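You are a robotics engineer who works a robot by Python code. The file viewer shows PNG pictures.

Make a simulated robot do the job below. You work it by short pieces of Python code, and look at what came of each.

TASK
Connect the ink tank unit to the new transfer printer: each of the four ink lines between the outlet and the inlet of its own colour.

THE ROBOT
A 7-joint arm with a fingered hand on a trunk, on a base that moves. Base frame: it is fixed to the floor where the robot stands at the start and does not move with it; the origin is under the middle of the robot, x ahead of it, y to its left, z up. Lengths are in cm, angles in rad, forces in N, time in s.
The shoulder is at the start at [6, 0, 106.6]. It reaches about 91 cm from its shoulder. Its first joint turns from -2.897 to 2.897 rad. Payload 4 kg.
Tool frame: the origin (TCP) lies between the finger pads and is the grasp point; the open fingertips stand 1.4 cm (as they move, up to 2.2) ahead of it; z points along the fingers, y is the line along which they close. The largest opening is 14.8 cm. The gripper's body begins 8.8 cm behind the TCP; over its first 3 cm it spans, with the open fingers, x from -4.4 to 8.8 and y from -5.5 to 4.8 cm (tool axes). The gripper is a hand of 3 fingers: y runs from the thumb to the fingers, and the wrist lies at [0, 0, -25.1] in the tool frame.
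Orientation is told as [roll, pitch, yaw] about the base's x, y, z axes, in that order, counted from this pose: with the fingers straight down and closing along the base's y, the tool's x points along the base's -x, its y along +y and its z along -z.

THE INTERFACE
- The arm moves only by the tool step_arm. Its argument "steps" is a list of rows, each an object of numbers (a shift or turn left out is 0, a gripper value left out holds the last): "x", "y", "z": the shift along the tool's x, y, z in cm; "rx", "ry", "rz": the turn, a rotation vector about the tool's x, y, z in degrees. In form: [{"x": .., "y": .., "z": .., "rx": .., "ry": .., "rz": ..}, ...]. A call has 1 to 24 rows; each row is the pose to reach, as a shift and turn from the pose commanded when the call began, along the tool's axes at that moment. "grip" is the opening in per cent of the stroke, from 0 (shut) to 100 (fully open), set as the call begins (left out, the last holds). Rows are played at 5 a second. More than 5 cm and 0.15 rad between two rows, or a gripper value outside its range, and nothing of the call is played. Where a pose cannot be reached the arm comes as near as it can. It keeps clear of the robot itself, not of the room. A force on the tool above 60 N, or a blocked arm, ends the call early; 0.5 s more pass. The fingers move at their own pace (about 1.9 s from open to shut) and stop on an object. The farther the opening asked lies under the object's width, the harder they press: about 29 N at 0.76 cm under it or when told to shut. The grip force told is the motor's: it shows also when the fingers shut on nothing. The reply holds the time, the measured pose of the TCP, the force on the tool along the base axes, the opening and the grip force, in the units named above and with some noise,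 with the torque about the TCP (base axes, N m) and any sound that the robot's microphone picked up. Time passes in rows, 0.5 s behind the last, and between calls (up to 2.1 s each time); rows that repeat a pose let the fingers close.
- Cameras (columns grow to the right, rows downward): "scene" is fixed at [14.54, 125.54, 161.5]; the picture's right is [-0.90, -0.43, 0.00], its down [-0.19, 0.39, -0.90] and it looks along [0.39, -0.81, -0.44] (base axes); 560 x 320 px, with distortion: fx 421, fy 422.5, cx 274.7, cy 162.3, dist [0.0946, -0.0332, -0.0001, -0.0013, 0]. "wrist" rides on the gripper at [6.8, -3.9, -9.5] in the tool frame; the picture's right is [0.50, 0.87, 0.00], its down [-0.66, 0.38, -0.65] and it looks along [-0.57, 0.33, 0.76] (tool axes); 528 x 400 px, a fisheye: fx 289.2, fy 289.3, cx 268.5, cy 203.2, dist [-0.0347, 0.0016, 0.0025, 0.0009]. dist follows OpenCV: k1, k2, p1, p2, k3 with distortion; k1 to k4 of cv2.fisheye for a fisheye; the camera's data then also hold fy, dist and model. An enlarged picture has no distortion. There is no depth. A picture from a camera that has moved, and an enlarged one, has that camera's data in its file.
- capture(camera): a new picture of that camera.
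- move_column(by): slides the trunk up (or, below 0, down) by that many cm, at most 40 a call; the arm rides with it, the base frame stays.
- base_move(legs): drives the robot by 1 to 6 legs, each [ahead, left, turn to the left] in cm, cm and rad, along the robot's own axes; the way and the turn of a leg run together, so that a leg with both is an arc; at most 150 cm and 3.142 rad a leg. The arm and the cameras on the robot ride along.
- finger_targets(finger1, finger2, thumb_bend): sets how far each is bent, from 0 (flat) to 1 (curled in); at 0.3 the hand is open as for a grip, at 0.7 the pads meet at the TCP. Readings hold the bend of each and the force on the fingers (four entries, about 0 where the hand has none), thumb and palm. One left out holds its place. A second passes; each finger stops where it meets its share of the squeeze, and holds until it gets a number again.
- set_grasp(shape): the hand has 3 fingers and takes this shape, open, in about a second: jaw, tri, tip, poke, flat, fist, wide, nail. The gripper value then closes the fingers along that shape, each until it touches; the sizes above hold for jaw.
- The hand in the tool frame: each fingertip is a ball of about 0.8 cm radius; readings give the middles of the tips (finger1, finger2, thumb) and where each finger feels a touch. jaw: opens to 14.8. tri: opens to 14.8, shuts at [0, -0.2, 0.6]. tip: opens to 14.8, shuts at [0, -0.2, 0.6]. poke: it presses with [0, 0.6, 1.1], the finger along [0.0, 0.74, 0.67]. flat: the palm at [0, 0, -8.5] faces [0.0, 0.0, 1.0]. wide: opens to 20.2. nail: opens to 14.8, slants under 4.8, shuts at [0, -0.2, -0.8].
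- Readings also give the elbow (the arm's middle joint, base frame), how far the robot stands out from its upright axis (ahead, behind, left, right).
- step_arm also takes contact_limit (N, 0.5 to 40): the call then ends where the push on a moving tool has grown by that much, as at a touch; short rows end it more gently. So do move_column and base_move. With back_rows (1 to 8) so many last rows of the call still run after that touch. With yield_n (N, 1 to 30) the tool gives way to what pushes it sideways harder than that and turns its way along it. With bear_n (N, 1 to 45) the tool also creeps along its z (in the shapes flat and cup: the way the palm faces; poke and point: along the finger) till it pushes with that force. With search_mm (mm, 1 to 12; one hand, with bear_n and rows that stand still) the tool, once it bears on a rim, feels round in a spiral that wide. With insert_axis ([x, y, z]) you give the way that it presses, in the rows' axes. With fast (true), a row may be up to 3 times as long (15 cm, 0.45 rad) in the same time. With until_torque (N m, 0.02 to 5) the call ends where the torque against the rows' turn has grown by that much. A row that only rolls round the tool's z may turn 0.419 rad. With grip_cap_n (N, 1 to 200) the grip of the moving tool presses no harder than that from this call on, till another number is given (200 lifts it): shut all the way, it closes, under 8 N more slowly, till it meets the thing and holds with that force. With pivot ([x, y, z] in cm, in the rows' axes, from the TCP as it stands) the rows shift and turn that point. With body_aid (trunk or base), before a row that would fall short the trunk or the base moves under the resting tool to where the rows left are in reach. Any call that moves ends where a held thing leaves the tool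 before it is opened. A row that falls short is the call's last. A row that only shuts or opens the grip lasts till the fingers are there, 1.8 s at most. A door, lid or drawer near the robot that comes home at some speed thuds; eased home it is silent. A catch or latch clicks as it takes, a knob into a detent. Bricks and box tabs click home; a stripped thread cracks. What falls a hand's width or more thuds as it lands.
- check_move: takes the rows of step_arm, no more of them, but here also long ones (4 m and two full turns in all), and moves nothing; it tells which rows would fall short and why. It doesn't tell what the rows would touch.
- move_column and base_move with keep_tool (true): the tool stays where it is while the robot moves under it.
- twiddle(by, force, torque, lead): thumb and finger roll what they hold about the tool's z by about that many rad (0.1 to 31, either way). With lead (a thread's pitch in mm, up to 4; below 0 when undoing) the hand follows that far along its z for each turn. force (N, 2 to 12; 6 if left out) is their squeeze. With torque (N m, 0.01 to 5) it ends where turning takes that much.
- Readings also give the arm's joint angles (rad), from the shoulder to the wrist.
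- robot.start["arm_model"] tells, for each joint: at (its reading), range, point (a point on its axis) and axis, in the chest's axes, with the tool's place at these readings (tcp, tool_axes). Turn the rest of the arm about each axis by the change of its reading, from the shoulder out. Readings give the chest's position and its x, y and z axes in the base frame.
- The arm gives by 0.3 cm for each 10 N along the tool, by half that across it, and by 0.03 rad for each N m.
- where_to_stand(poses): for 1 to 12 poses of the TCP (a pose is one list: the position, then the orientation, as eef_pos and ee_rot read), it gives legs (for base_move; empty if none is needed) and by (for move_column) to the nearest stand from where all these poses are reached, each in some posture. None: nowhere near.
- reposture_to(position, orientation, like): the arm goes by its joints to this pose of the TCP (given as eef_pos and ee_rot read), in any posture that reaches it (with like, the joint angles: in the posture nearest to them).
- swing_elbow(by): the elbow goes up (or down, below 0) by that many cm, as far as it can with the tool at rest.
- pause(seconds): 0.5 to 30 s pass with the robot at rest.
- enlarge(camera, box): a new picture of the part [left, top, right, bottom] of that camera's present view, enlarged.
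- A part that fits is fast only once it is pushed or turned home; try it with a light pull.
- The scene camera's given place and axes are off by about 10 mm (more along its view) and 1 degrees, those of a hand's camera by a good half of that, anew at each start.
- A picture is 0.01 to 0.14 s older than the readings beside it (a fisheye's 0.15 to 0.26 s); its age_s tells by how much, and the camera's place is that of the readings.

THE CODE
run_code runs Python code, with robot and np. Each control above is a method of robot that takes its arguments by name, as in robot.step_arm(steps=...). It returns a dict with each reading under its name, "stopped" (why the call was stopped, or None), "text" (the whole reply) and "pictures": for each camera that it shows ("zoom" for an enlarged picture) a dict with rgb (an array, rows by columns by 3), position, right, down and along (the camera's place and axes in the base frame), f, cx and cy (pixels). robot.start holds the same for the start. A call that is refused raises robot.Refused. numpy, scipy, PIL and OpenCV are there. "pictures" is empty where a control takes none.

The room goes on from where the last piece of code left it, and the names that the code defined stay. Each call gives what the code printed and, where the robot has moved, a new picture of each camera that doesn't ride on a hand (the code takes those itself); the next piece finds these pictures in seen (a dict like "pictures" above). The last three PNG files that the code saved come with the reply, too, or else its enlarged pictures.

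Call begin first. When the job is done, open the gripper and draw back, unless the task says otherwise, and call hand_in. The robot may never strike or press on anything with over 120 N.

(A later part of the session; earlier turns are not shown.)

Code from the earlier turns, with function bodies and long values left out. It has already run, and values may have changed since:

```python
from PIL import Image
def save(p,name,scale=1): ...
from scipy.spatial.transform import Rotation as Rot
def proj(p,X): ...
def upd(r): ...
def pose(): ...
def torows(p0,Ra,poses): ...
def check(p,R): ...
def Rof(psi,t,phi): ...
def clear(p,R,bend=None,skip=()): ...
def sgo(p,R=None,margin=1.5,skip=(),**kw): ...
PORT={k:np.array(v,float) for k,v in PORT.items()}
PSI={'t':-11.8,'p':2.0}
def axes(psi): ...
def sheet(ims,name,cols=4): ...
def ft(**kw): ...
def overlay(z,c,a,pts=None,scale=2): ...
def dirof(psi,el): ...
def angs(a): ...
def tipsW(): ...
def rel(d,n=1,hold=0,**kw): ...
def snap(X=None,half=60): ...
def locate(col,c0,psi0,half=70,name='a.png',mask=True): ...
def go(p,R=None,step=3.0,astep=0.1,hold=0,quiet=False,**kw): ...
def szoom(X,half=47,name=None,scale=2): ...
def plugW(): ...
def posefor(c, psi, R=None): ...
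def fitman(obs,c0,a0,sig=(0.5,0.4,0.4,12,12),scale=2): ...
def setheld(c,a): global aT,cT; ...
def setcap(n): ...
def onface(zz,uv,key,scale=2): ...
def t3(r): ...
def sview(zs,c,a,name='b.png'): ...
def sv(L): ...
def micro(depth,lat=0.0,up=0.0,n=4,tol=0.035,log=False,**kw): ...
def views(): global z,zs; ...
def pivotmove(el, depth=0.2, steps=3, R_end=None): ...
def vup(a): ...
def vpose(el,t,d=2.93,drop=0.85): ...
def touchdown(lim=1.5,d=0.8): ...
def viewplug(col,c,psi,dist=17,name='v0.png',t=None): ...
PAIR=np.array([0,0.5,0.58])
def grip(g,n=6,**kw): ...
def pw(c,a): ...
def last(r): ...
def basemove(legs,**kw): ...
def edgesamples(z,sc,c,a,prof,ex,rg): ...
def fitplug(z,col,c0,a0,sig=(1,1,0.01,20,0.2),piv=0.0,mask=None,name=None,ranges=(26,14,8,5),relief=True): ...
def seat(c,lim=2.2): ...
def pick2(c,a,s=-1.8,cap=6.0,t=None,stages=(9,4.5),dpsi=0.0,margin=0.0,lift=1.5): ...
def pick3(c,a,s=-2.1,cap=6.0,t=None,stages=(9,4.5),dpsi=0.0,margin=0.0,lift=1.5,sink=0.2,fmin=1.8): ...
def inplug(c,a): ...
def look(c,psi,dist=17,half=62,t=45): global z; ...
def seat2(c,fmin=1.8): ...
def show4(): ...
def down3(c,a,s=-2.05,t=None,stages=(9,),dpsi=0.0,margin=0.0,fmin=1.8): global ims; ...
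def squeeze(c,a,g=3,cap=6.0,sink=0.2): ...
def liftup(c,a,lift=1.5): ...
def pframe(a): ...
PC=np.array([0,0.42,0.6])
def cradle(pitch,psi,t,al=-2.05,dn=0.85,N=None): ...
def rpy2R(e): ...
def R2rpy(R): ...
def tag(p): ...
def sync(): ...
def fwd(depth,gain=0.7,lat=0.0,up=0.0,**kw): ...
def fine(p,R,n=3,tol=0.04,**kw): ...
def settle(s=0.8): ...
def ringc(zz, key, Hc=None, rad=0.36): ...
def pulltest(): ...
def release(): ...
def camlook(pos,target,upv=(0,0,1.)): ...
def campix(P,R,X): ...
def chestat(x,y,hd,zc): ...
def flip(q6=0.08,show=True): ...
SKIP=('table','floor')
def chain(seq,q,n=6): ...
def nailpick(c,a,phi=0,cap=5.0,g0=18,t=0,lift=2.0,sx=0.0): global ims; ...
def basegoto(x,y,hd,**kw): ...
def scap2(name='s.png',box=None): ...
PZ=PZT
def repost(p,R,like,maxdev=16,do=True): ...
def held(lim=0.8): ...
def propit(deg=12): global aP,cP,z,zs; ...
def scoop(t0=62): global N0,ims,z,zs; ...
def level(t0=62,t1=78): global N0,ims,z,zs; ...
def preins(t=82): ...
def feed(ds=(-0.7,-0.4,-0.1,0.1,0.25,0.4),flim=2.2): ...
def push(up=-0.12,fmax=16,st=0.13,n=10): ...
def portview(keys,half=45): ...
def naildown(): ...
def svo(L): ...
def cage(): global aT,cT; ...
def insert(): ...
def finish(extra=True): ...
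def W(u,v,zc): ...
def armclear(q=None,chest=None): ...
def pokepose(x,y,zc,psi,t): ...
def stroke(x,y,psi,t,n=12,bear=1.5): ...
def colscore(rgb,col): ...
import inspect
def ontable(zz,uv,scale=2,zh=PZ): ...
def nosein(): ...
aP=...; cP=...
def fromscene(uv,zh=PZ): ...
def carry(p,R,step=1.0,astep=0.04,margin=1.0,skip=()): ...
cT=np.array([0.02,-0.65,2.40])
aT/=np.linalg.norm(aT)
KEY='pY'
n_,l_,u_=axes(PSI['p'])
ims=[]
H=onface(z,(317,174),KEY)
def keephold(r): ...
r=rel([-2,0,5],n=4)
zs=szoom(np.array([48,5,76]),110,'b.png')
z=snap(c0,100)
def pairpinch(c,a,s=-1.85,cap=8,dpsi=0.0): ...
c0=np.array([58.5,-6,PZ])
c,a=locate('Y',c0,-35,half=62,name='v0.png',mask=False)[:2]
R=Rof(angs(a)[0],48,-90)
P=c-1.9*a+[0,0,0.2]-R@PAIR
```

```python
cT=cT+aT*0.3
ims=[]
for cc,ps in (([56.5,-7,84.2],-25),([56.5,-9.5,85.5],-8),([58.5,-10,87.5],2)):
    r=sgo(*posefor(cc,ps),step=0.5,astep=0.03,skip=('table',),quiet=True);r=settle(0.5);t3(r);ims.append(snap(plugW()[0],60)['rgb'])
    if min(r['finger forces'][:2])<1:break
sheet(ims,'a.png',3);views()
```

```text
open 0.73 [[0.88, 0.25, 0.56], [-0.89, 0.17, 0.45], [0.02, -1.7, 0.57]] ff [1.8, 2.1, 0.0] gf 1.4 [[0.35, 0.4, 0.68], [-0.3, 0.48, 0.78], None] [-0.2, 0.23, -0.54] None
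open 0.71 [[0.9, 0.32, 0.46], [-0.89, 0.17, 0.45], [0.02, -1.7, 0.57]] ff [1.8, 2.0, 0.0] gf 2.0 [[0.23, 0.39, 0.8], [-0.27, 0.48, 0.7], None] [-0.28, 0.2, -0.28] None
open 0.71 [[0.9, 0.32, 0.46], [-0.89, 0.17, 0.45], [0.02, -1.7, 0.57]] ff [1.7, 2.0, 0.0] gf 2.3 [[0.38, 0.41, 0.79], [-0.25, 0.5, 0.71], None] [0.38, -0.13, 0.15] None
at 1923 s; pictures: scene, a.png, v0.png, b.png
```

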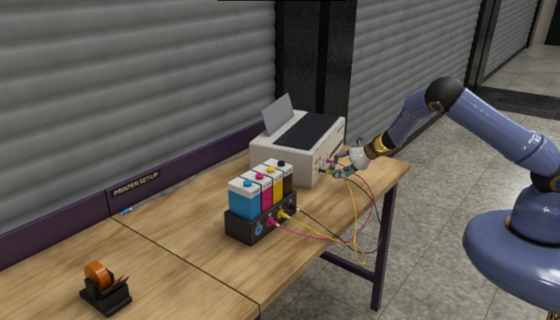

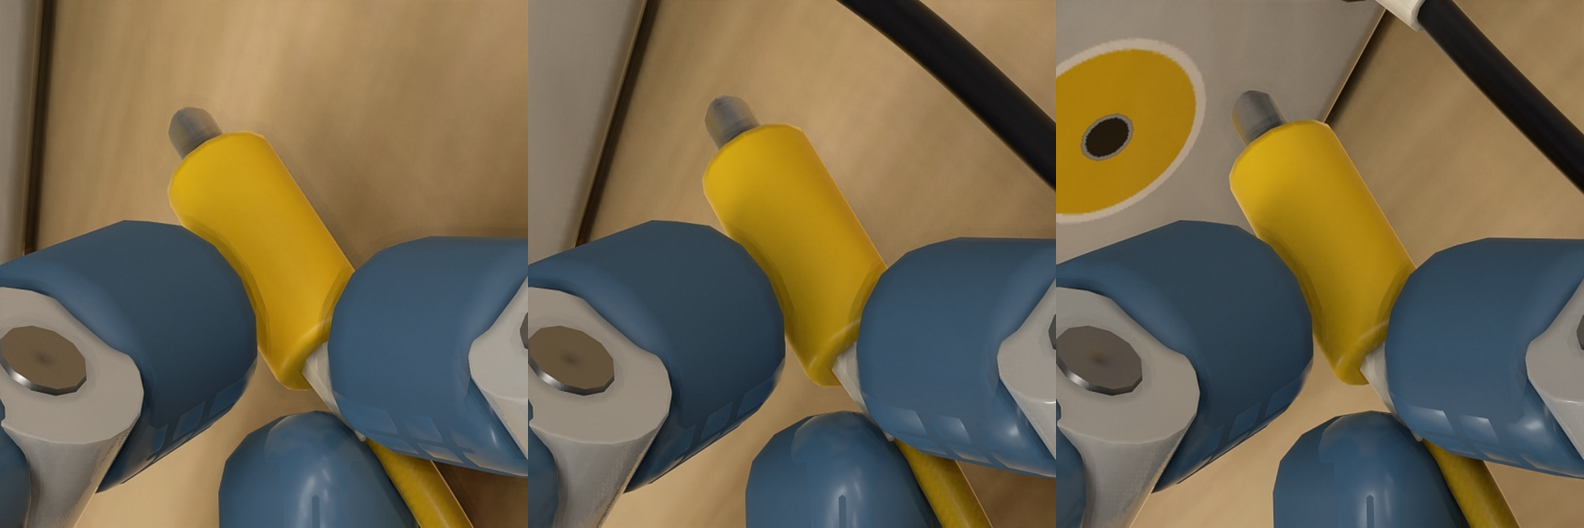

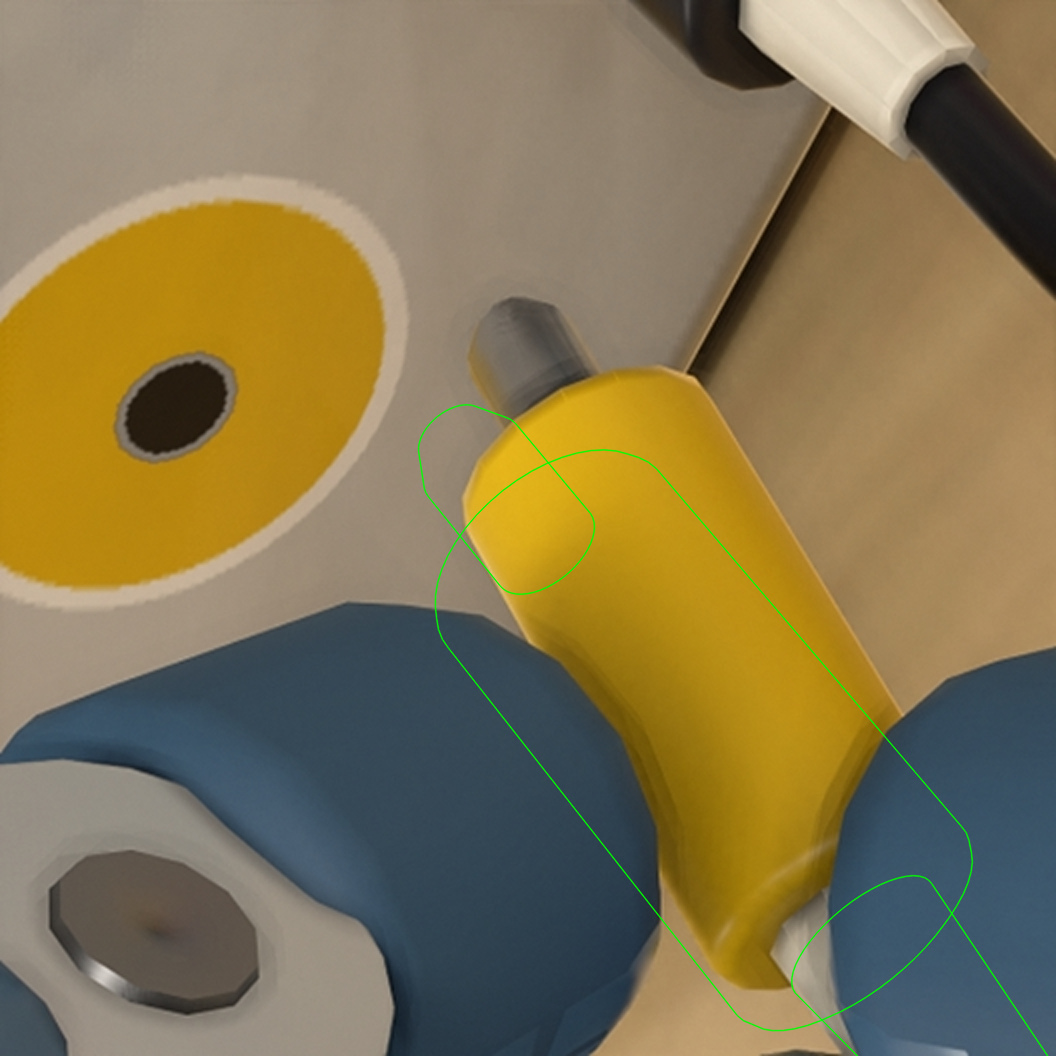

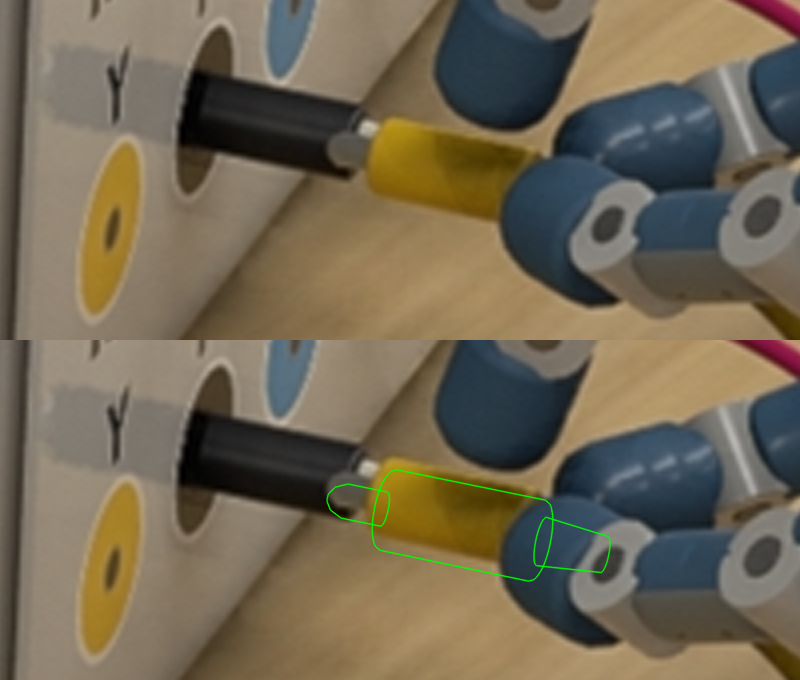

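```python
c,a=fitman([(z,'B',[(464,500),(480,462),(468,530),(528,635),(662,880),(718,972),(620,370),(660,366),(697,380),(790,535),(895,705)],1.0),
 (z,'P',[(468,355),(485,315),(515,297),(555,307),(597,370),(508,415)],1.0)],*plugW(),sig=(0.2,0.3,0.3,10,10))
setheld(c,a)
r=sgo(*posefor([58.8,-10.5,89.3],2),step=0.5,astep=0.03,skip=('table',),quiet=True)
r=sgo(*posefor([59.6,-14,89.5],4),step=0.5,astep=0.03,skip=('table',),quiet=True,margin=0.8);t3(r);assert min(r['finger forces'][:2])>1
r=sgo(*posefor([59.6,-9,89.0],2),step=0.5,astep=0.03,skip=('table',),quiet=True,margin=0.8);t3(r)
Pn,Rn=posefor(H-n_*(2.23+1.3),PSI['p'])
r=go(Pn,Rn,step=0.5,astep=0.03,hold=3,quiet=True,contact_limit=3.0);t3(settle(0.6));views();print(plugW(),angs(plugW()[1]),r['joint angles'])
zq=szoom(np.array([48,5,76]),110,'a.png')
```

```text
fit [ 58.56 -10.36  87.45] [-7.01 -3.04] dx [ 0.14  0.26 -0.02  8.71 -3.09] rms 1.81 sd [0.04 0.04 0.05 0.52 0.72]
in hand [ 0.27 -0.84  2.5 ] [ 0.15 -0.62  0.77]
open 0.71 [[0.9, 0.32, 0.46], [-0.89, 0.17, 0.45], [0.02, -1.7, 0.57]] ff [1.7, 1.9, 0.0] gf 2.1 [[0.29, 0.4, 0.75], [-0.2, 0.52, 0.63], None] None None
open 0.72 [[0.9, 0.32, 0.46], [-0.89, 0.17, 0.45], [0.02, -1.7, 0.57]] ff [1.6, 1.9, 0.1] gf 1.6 [[0.15, 0.36, 0.84], [-0.31, 0.54, 0.68], None] None None
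open 0.72 [[0.9, 0.32, 0.46], [-0.89, 0.17, 0.45], [0.02, -1.7, 0.57]] ff [1.8, 1.9, 0.0] gf 1.5 [[0.33, 0.43, 0.77], [-0.32, 0.47, 0.73], None] [-0.22, -0.17, -0.09] None
(array([59.77, -7.88, 86.56]), array([1.  , 0.03, 0.  ])) [1.45 0.12] [-0.094, 0.997, -0.648, 1.747, -0.955, -0.859, -2.201]
at 1932 s; pictures: scene, v0.png, b.png, a.png
```

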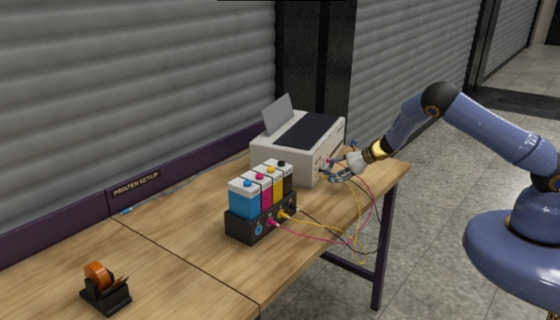

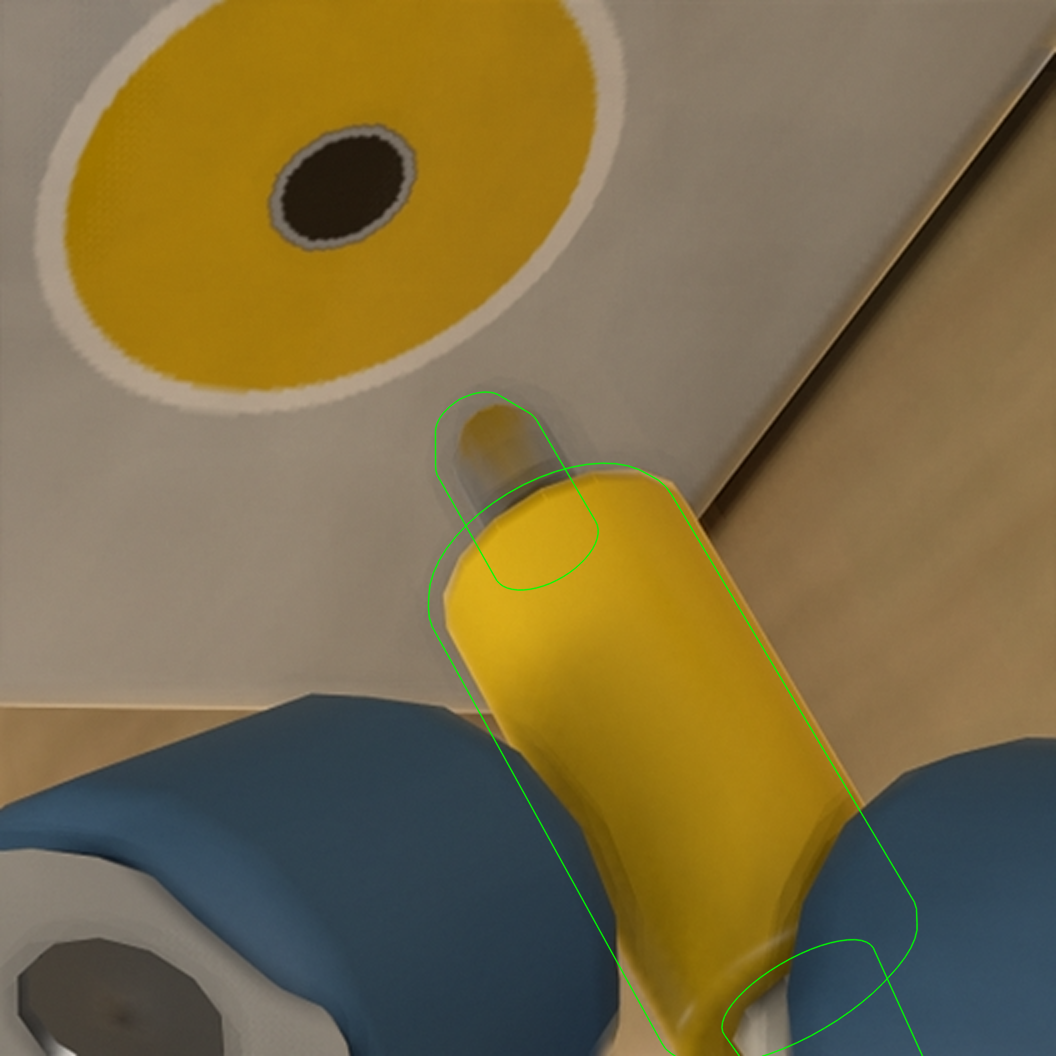

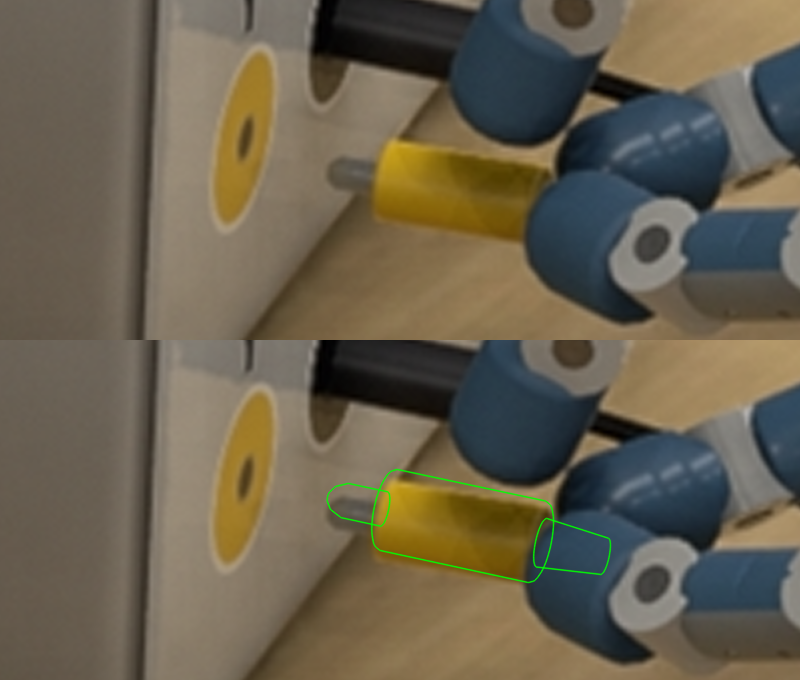

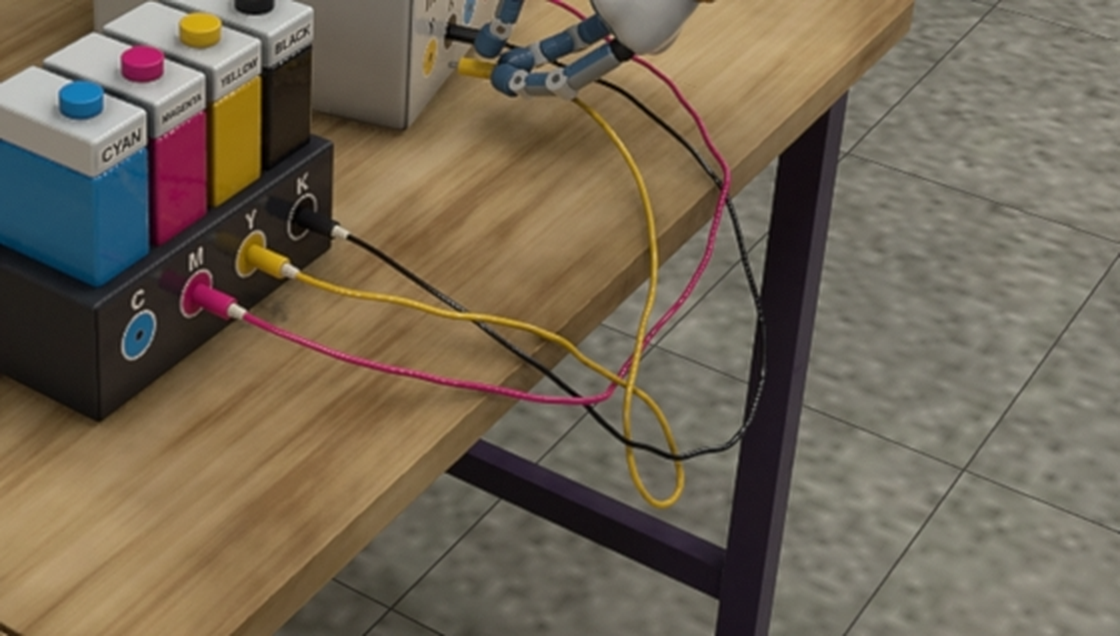

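```python
H=onface(z,(342,187),KEY);print(H,H-PORT[KEY])
off=(proj(zs,[H])[0]+.5)*2-.5-sv([(246,139)])[0];print(off)
c,a=fitman([(z,'B',[(444,597),(460,558),(447,627),(505,735),(622,945),(672,1035),(595,474),(640,472),(675,485),(770,640),(860,797)],1.0),
 (z,'P',[(455,455),(470,420),(495,405),(530,413),(577,472),(490,520)],1.5),
 (zs,'B',svo([(393,139),(450,150),(545,169),(373,205),(380,218),(450,230),(520,241),(380,155)]),0.7),
 (zs,'P',svo([(328,173),(348,157),(348,191)]),1.0)],*plugW(),sig=(0.3,0.5,0.5,10,10))
setheld(c,a)
nosein();print(Rot.from_matrix(pose()[1]).as_rotvec(),angs(pose()[1][:,2]))
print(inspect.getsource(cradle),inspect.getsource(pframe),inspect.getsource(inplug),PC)
```

```text
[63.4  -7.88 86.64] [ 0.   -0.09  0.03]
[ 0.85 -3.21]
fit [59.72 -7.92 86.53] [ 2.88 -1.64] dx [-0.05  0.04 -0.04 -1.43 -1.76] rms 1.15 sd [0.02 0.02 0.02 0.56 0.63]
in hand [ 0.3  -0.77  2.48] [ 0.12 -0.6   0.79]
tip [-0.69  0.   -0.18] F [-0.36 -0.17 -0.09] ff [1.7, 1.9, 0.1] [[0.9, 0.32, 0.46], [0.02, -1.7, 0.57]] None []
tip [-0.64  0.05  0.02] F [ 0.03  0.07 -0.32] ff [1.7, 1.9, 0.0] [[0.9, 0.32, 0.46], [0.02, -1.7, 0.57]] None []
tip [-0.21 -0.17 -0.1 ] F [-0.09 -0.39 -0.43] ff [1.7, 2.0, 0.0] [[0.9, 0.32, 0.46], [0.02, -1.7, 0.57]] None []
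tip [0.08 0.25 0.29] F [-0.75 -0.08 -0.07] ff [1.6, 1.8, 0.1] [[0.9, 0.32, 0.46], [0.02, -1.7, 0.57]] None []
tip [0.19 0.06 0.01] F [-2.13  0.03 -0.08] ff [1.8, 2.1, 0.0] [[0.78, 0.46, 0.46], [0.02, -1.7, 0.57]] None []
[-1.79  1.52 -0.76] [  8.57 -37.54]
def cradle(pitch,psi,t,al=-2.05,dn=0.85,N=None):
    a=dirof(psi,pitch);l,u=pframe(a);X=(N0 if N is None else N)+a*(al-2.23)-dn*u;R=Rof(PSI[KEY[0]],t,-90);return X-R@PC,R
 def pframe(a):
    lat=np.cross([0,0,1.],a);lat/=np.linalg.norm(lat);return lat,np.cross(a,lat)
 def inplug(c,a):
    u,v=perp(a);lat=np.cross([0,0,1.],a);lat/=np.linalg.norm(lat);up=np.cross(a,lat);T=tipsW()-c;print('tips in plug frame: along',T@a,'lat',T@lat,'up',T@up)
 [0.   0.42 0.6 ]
at 1938 s; pictures: scene, v0.png, b.png
```

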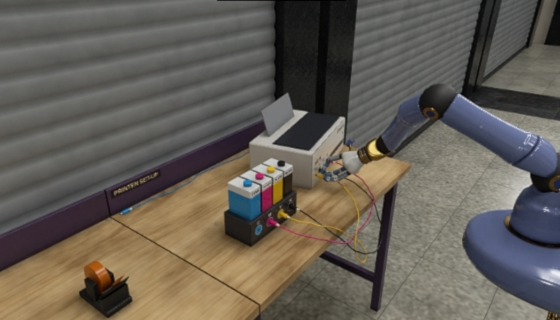

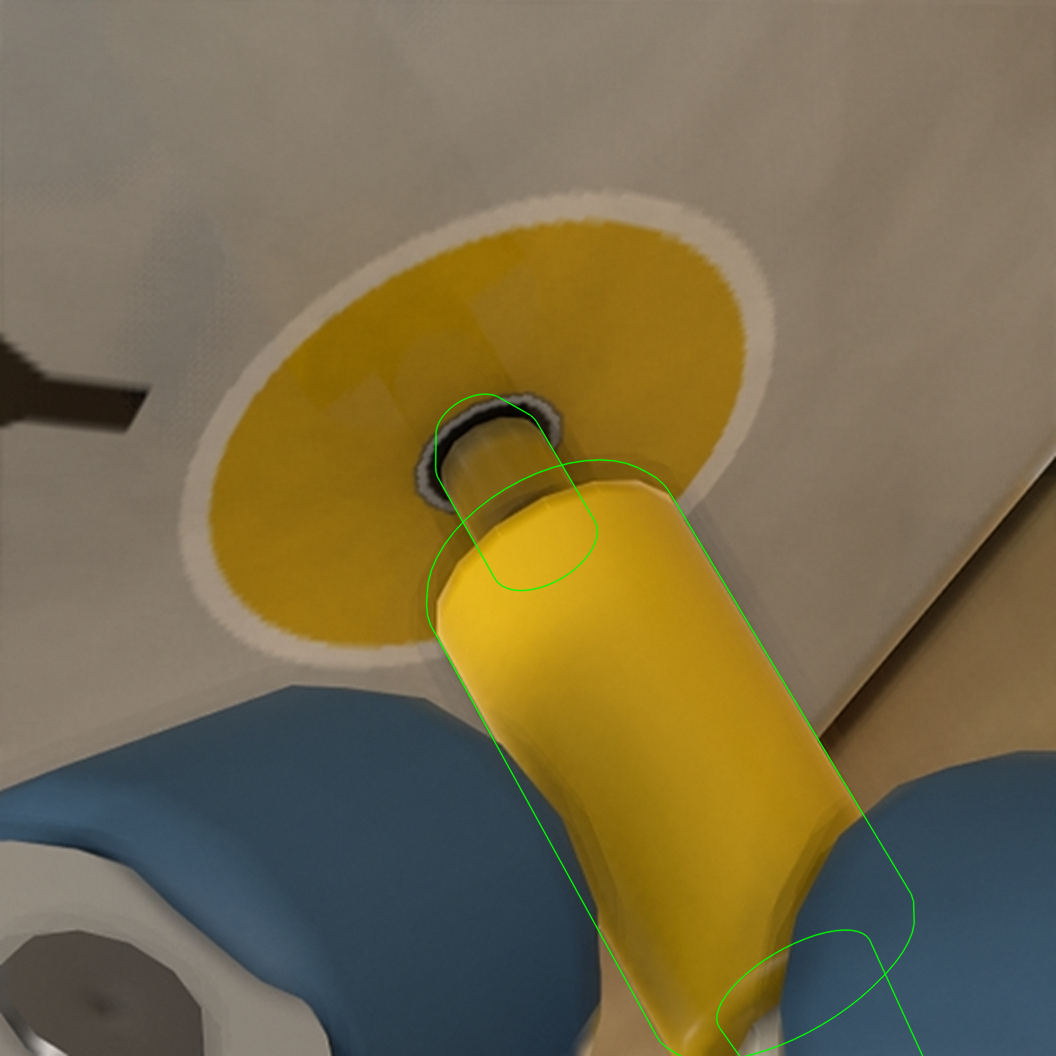

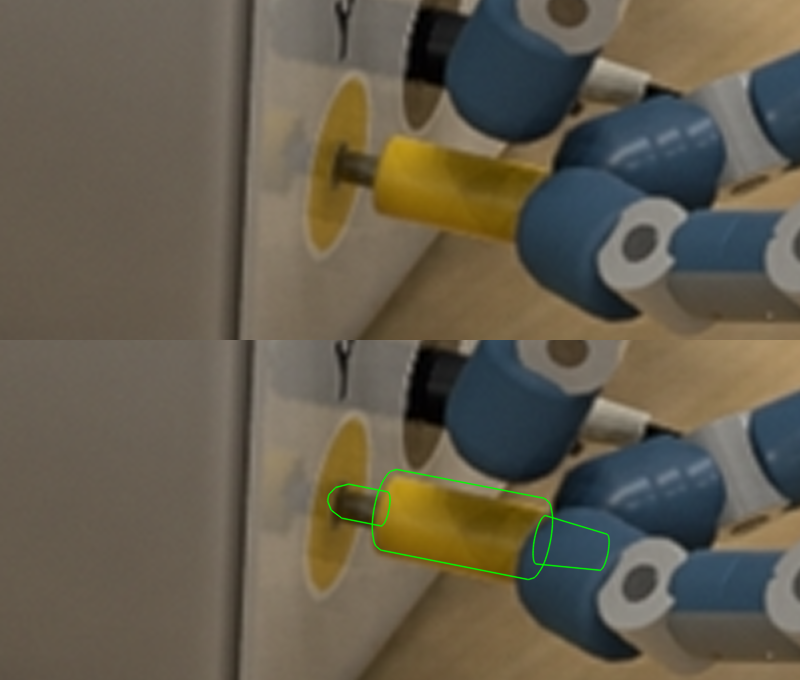

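```python
def tipsT():
    P,R=pose();return (tipsW()-P)@R
def droop(deg=17,tgt=62,yaw=-3):
    global cP,aP,z,zs
    nn,l,u=axes(PSI[KEY[0]]);P,R=sync();N=H+nn*0.12;XT=tipsT()[:2].mean(0);X=P+R@XT
    hp,hpitch=angs(R[:,2]);dt=tgt-(90+hpitch);way=[]
    for s in np.linspace(0,1,11)[1:]:
        D=Rot.from_euler('z',np.radians(yaw*s)).as_matrix()@Rot.from_rotvec(-l*np.radians(deg*s)).as_matrix()
        Rs=Rot.from_euler('z',np.radians((PSI[KEY[0]]-hp)*s*0.8)).as_matrix()@Rot.from_rotvec(-l*np.radians(dt*s)).as_matrix()@R
        way.append((N+D@(X-N)-Rs@XT,Rs))
    print('clear',clear(*way[-1]))
    r=upd(robot.step_arm(steps=torows(P,R,way+[way[-1]]*2)));r=settle(0.5);t3(r)
    aP=dirof(PSI[KEY[0]]+yaw,deg);cP=H+nn*0.15-2.23*aP;inplug(cP,aP)
    z=snap(cP-aP*0.3,62);Image.fromarray(overlay(z,cP,aP)).save('v0.png');zs=szoom(cP);sview(zs,cP,aP)
r=ft(thumb_bend=0.56);t3(r)
droop()
```

```text
open 2.08 [[0.65, 0.17, 0.45], [-0.72, -0.1, 0.37], [-0.01, -3.28, 0.57]] ff [0.0, 0.0, 0.0] gf 0.1 None [-0.75, -0.2, -0.09] None
clear (2.19, 'printer', 17)
open 2.11 [[0.65, 0.17, 0.45], [-0.72, -0.1, 0.37], [-0.06, -3.42, 0.6]] ff [0.1, 0.0, 0.0] gf 0.0 None [0.35, -0.03, -0.03] None
tips in plug frame: along [-2.11 -2.09  0.46] lat [-0.69  0.68  0.25] up [0.66 0.9  3.09]
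at 1942 s; pictures: scene, v0.png, b.png
```

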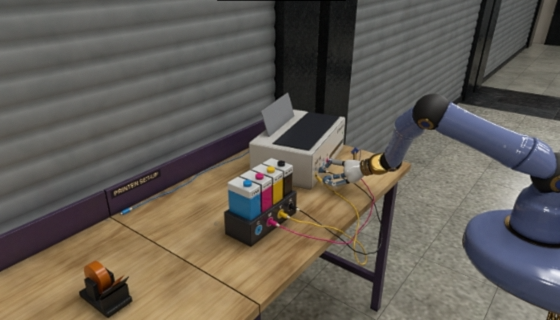

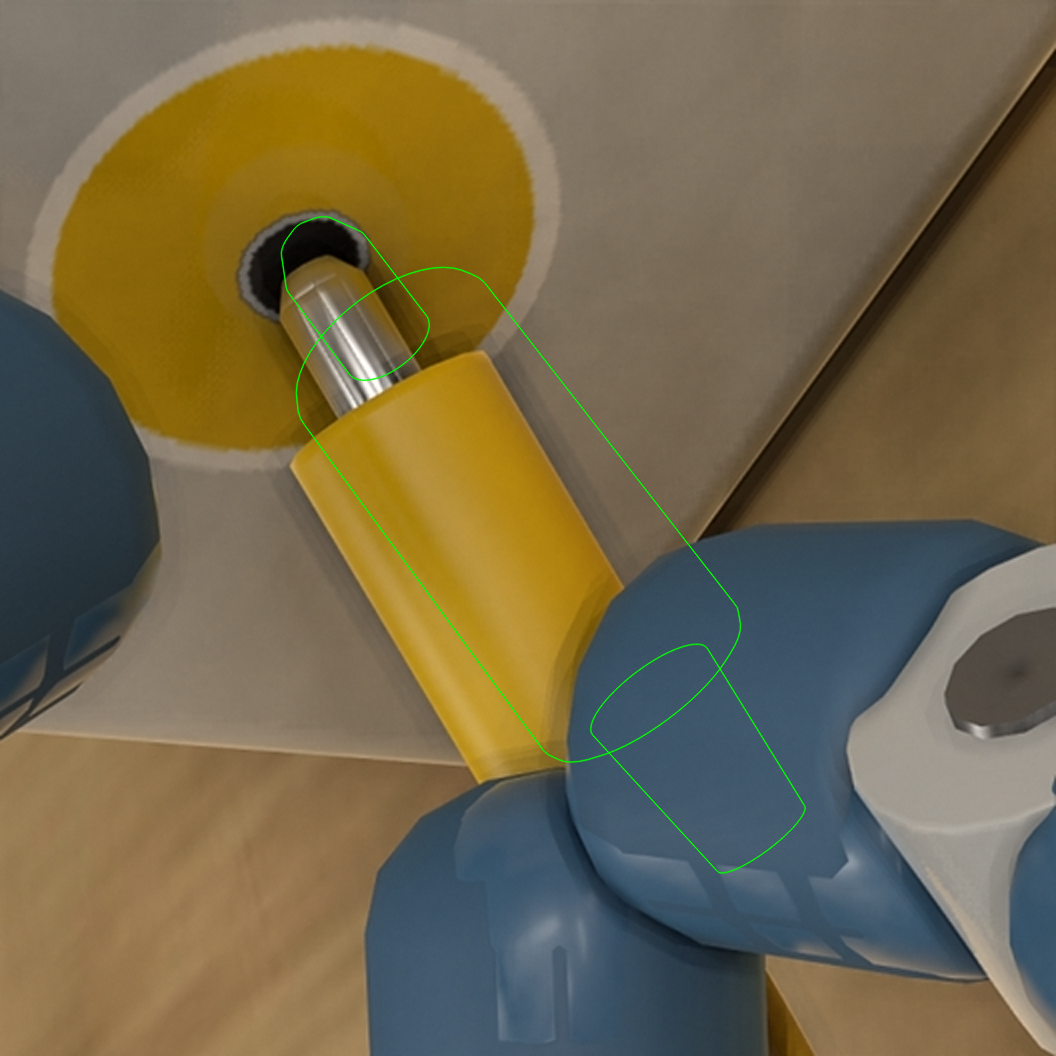

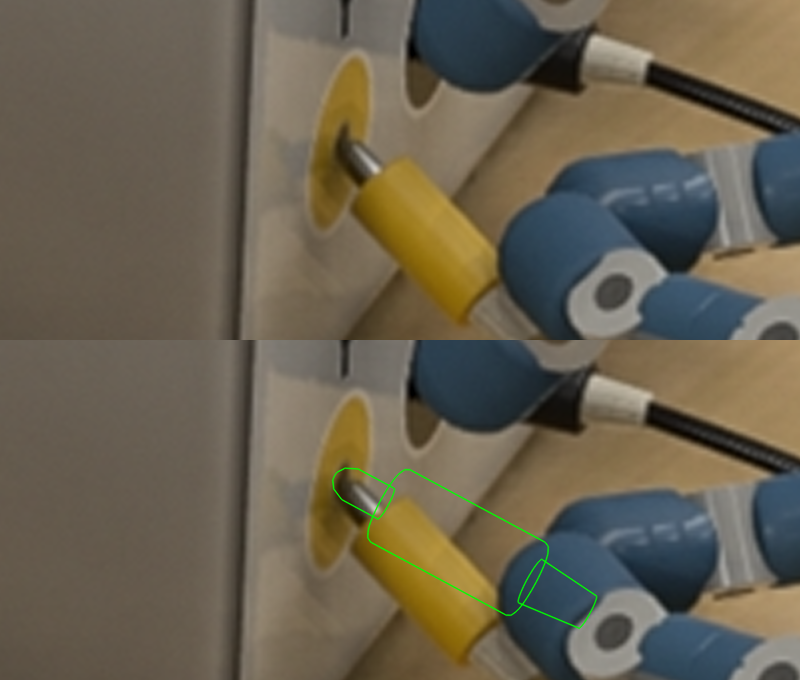

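```python
r=ft(finger1=0.645,finger2=0.645,thumb_bend=0.53);r=settle(0.6);t3(r)
aP=dirof(PSI['p']-3,31);cP=H+n_*0.05-2.23*aP
z=snap(cP-aP*0.3,62);Image.fromarray(overlay(z,cP,aP)).save('v0.png');zs=szoom(cP);sview(zs,cP,aP)
```

```text
open 3.67 [[1.59, 0.88, 0.62], [-1.75, 0.9, 0.63], [-0.03, -3.99, 0.61]] ff [0.0, 0.1, 0.0] gf 0.0 None [0.42, 0.04, 0.21] None
at 1944 s; pictures: scene, v0.png, b.png
```

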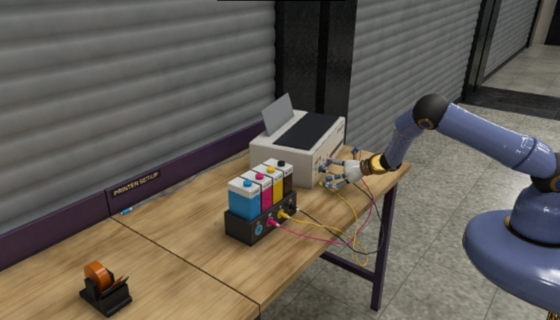

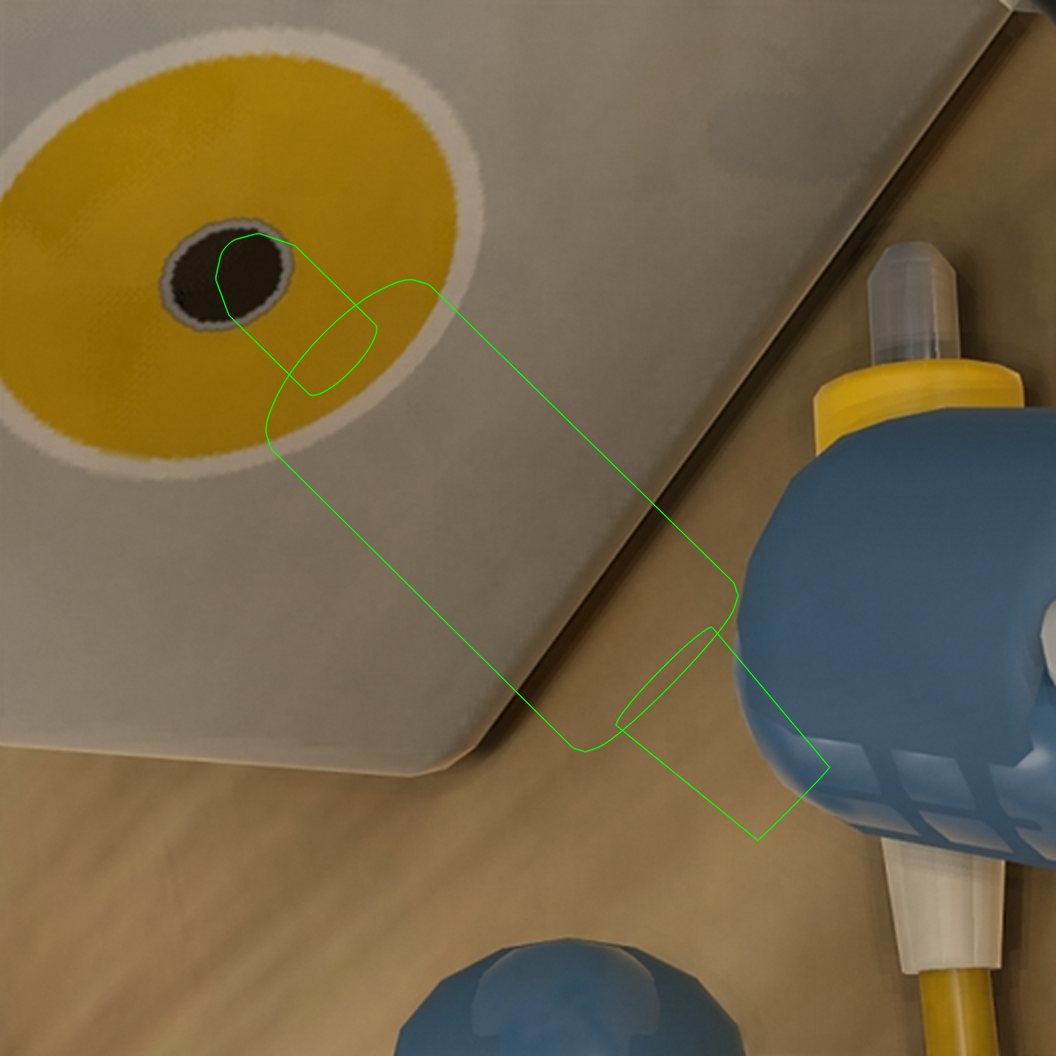

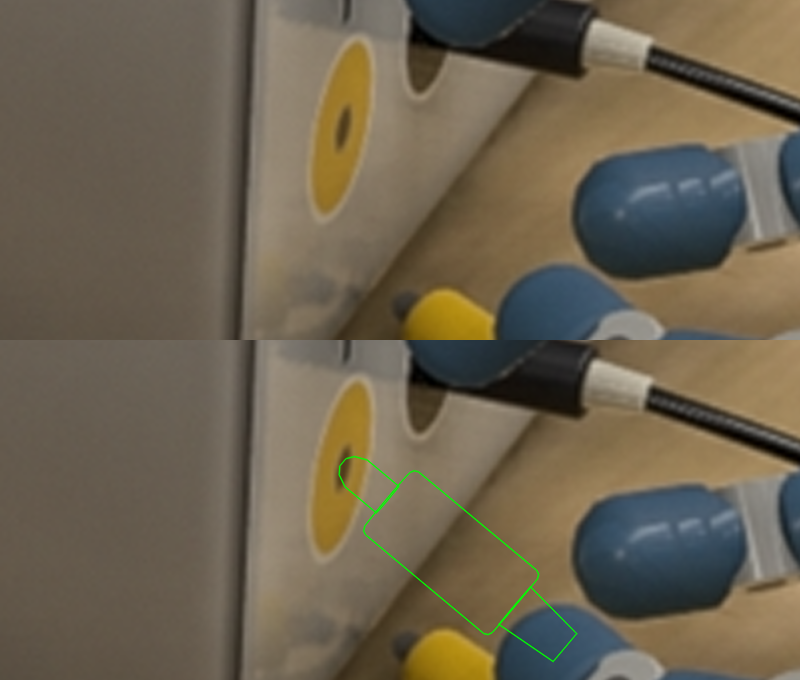

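```python
r=rel([-1.5,0.5,4],n=8,contact_limit=3.0);print(r['stopped']);grip(16,4,grip_cap_n=200)
c0=np.array([60,-7.2,PZ]);look(c0,-28,t=48,half=70)
c,a=locate('Y',c0,-28,half=62,name='v0.png',mask=False)[:2];print(c,angs(a))
R=Rof(angs(a)[0],48,-90);P=c-1.9*a+[0,0,0.2]-R@PAIR
print(clear(P,R,skip=SKIP),check(P,R)[:60]);zq=szoom(np.array([48,5,76]),110,'a.png')
```

```text
None
fit [60.92 -8.45 82.7 ] [-32.45   0.01] dx [-0.29 -0.02  0.    6.95  0.01] n [97, 17] med 0.26
[60.92 -8.45 82.7 ] [-32.45   0.01]
(2.44, 'printer', 17) every row is in reach
fingertips at the last pose, as now be
at 1951 s; pictures: scene, v1.png, v0.png, a.png
```

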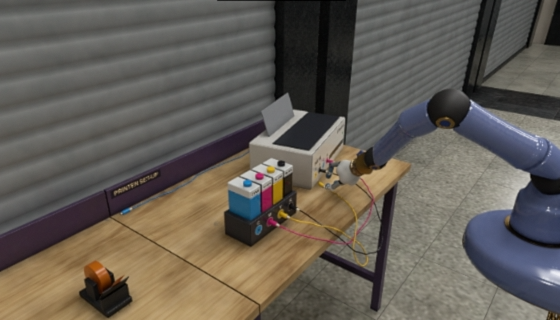

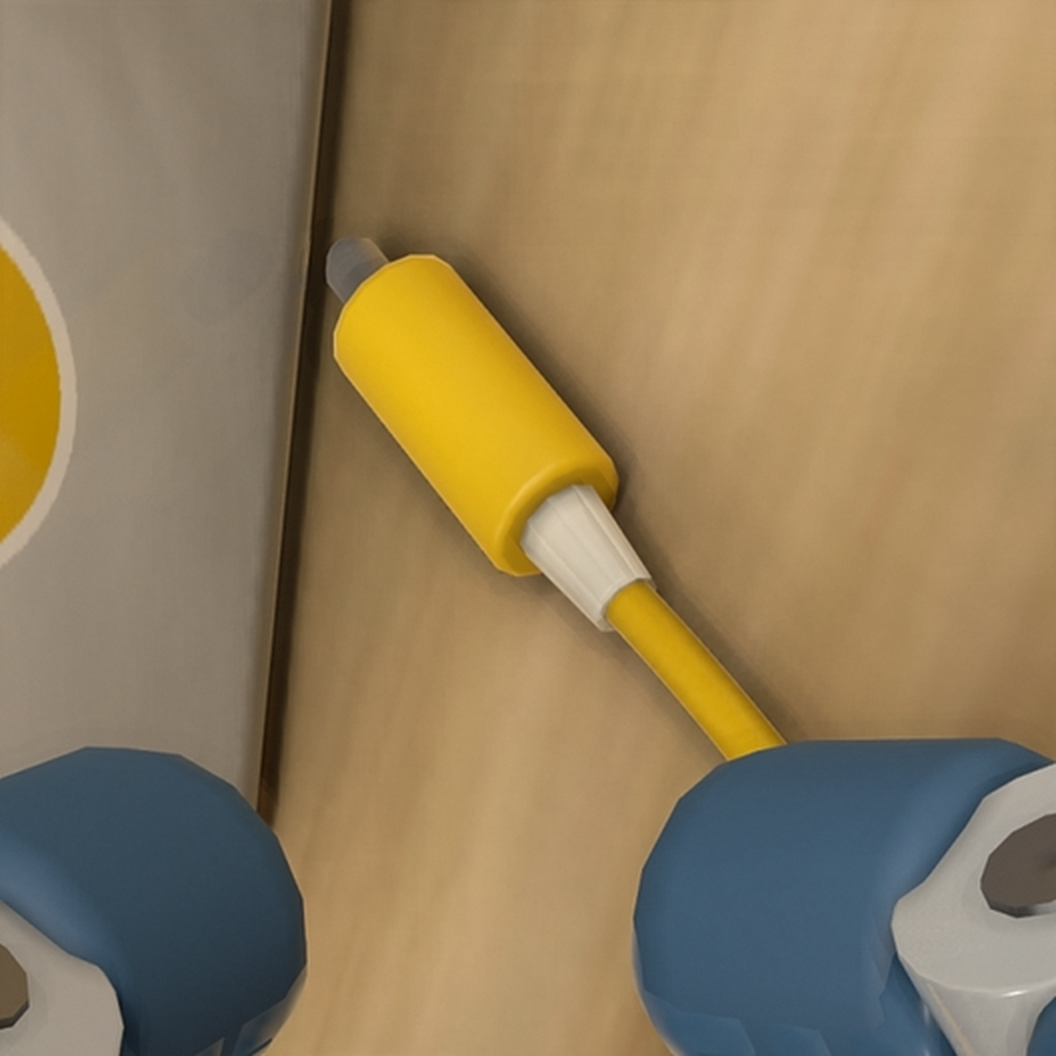

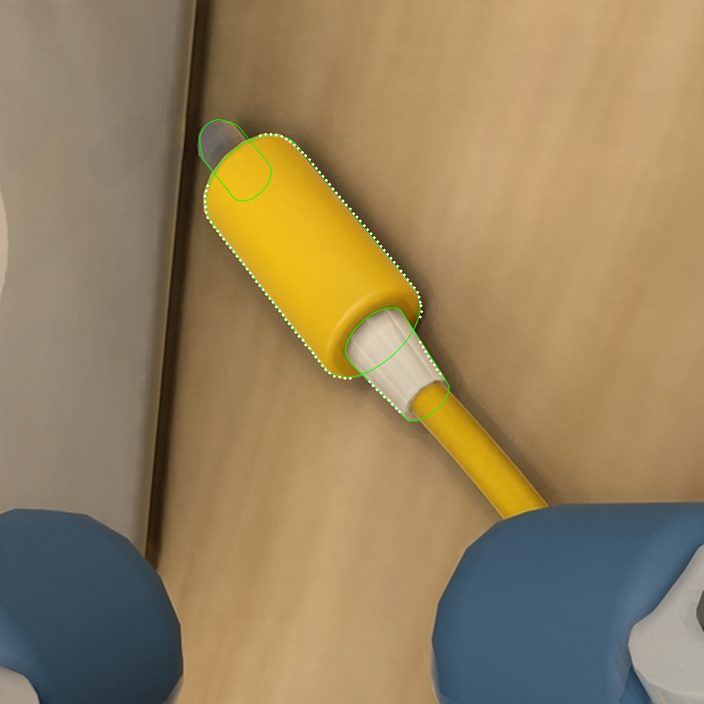

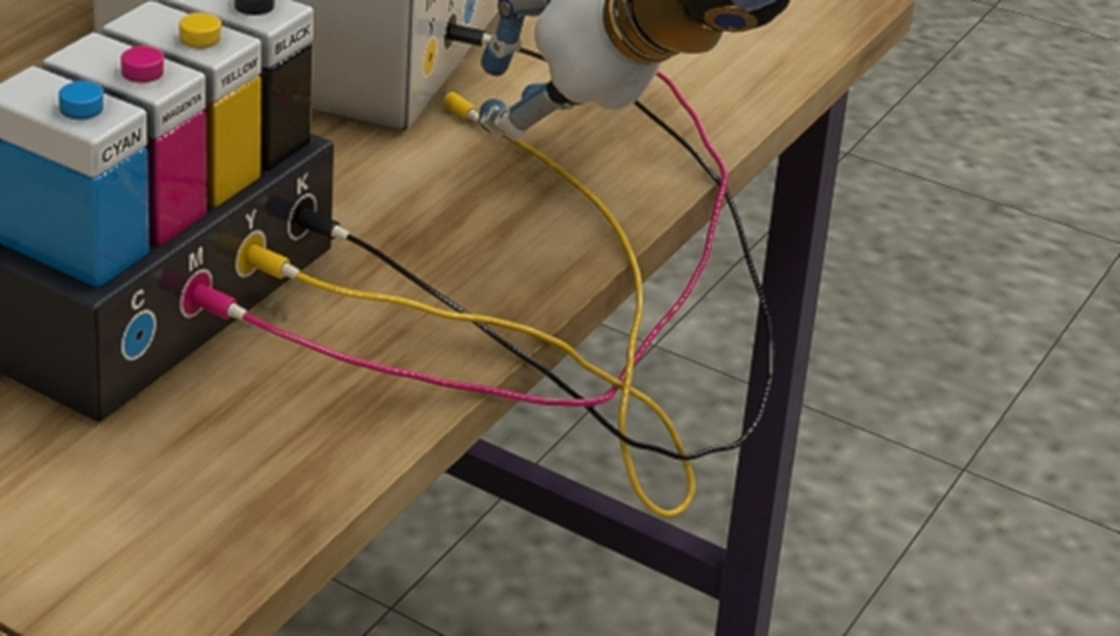

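```python
def pairpinch(c,a,s=-1.85,cap=8,dpsi=0.0):
    down3(c,a,s=s,t=48,stages=(7,),fmin=2.8,dpsi=dpsi)
    setcap(cap)
    r=ft(finger1=0.685,finger2=0.685,thumb_bend=0.66);r=settle(0.5)
    seat2(c,3.5);pw(c,a)
    r=ft(finger1=0.70,finger2=0.70);r=settle(0.5);pw(c,a)
    seat2(c,3.5);pw(c,a)
    r=ft(finger1=0.715,finger2=0.715);r=settle(0.6);pw(c,a);t3(r);ims.append(snap(c,70)['rgb'])
    liftup(c,a,1.2)
pairpinch(c,a,cap=9)
```

```text
open 2.46 lat [-1.62  1.78  0.05] along [-2.3  -2.23 -0.18] up [0.65 0.54 2.75] ff [0.0, 0.1, 0.0] F [0.02, -0.33, 0.42]
   open 2.29 lat [-1.73  1.67  0.01] along [-2.21 -2.23 -0.26] up [0.29 0.24 2.49] ff [1.8, 2.1, 0.0] F [-0.88, 0.97, 3.96]
   open 1.02 lat [-1.32  1.   -0.12] along [-2.08 -2.05 -0.73] up [0.18 0.22 1.75] ff [1.1, 2.2, 0.0] F [-0.3, -0.19, 3.35]
   open 0.81 lat [-0.9   1.02  0.03] along [-2.08 -2.03 -0.64] up [0.19 0.18 1.75] ff [2.9, 3.1, 0.0] F [-0.38, -0.35, 3.81]
   open 0.59 lat [-0.99  0.86  0.04] along [-1.92 -1.92 -0.66] up [0.18 0.19 1.68] ff [2.7, 4.2, 0.0] F [-0.68, 0.79, 2.1]
   open 0.54 lat [-0.79  0.81 -0.04] along [-1.88 -1.82 -0.62] up [0.32 0.19 1.61] ff [5.0, 4.8, 0.1] F [-0.63, -0.24, 4.86]
   open 0.42 lat [-0.87  1.03  0.01] along [-1.72 -1.82 -0.57] up [0.35 0.4  1.68] ff [2.9, 2.1, 0.0] F [-0.5, -0.43, 3.59]
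open 0.42 [[0.82, 0.24, 0.65], [-1.08, 0.26, 0.53], [-0.06, -1.52, 0.62]] ff [2.9, 2.1, 0.0] gf 2.7 [[0.7, 0.73, 1.12], [-1.07, 0.71, 0.96], None] [-0.5, -0.43, 3.59] None
in hand [-0.05 -0.64  2.16] [-0.   -0.66  0.75]
open 0.54 [[0.8, 0.37, 0.6], [-1.14, 0.49, 0.62], [-0.06, -1.52, 0.62]] ff [0.1, 0.0, 0.1] gf 0.0 None [-0.15, -0.13, 0.09] None
at 1983 s; pictures: scene, a.png
```

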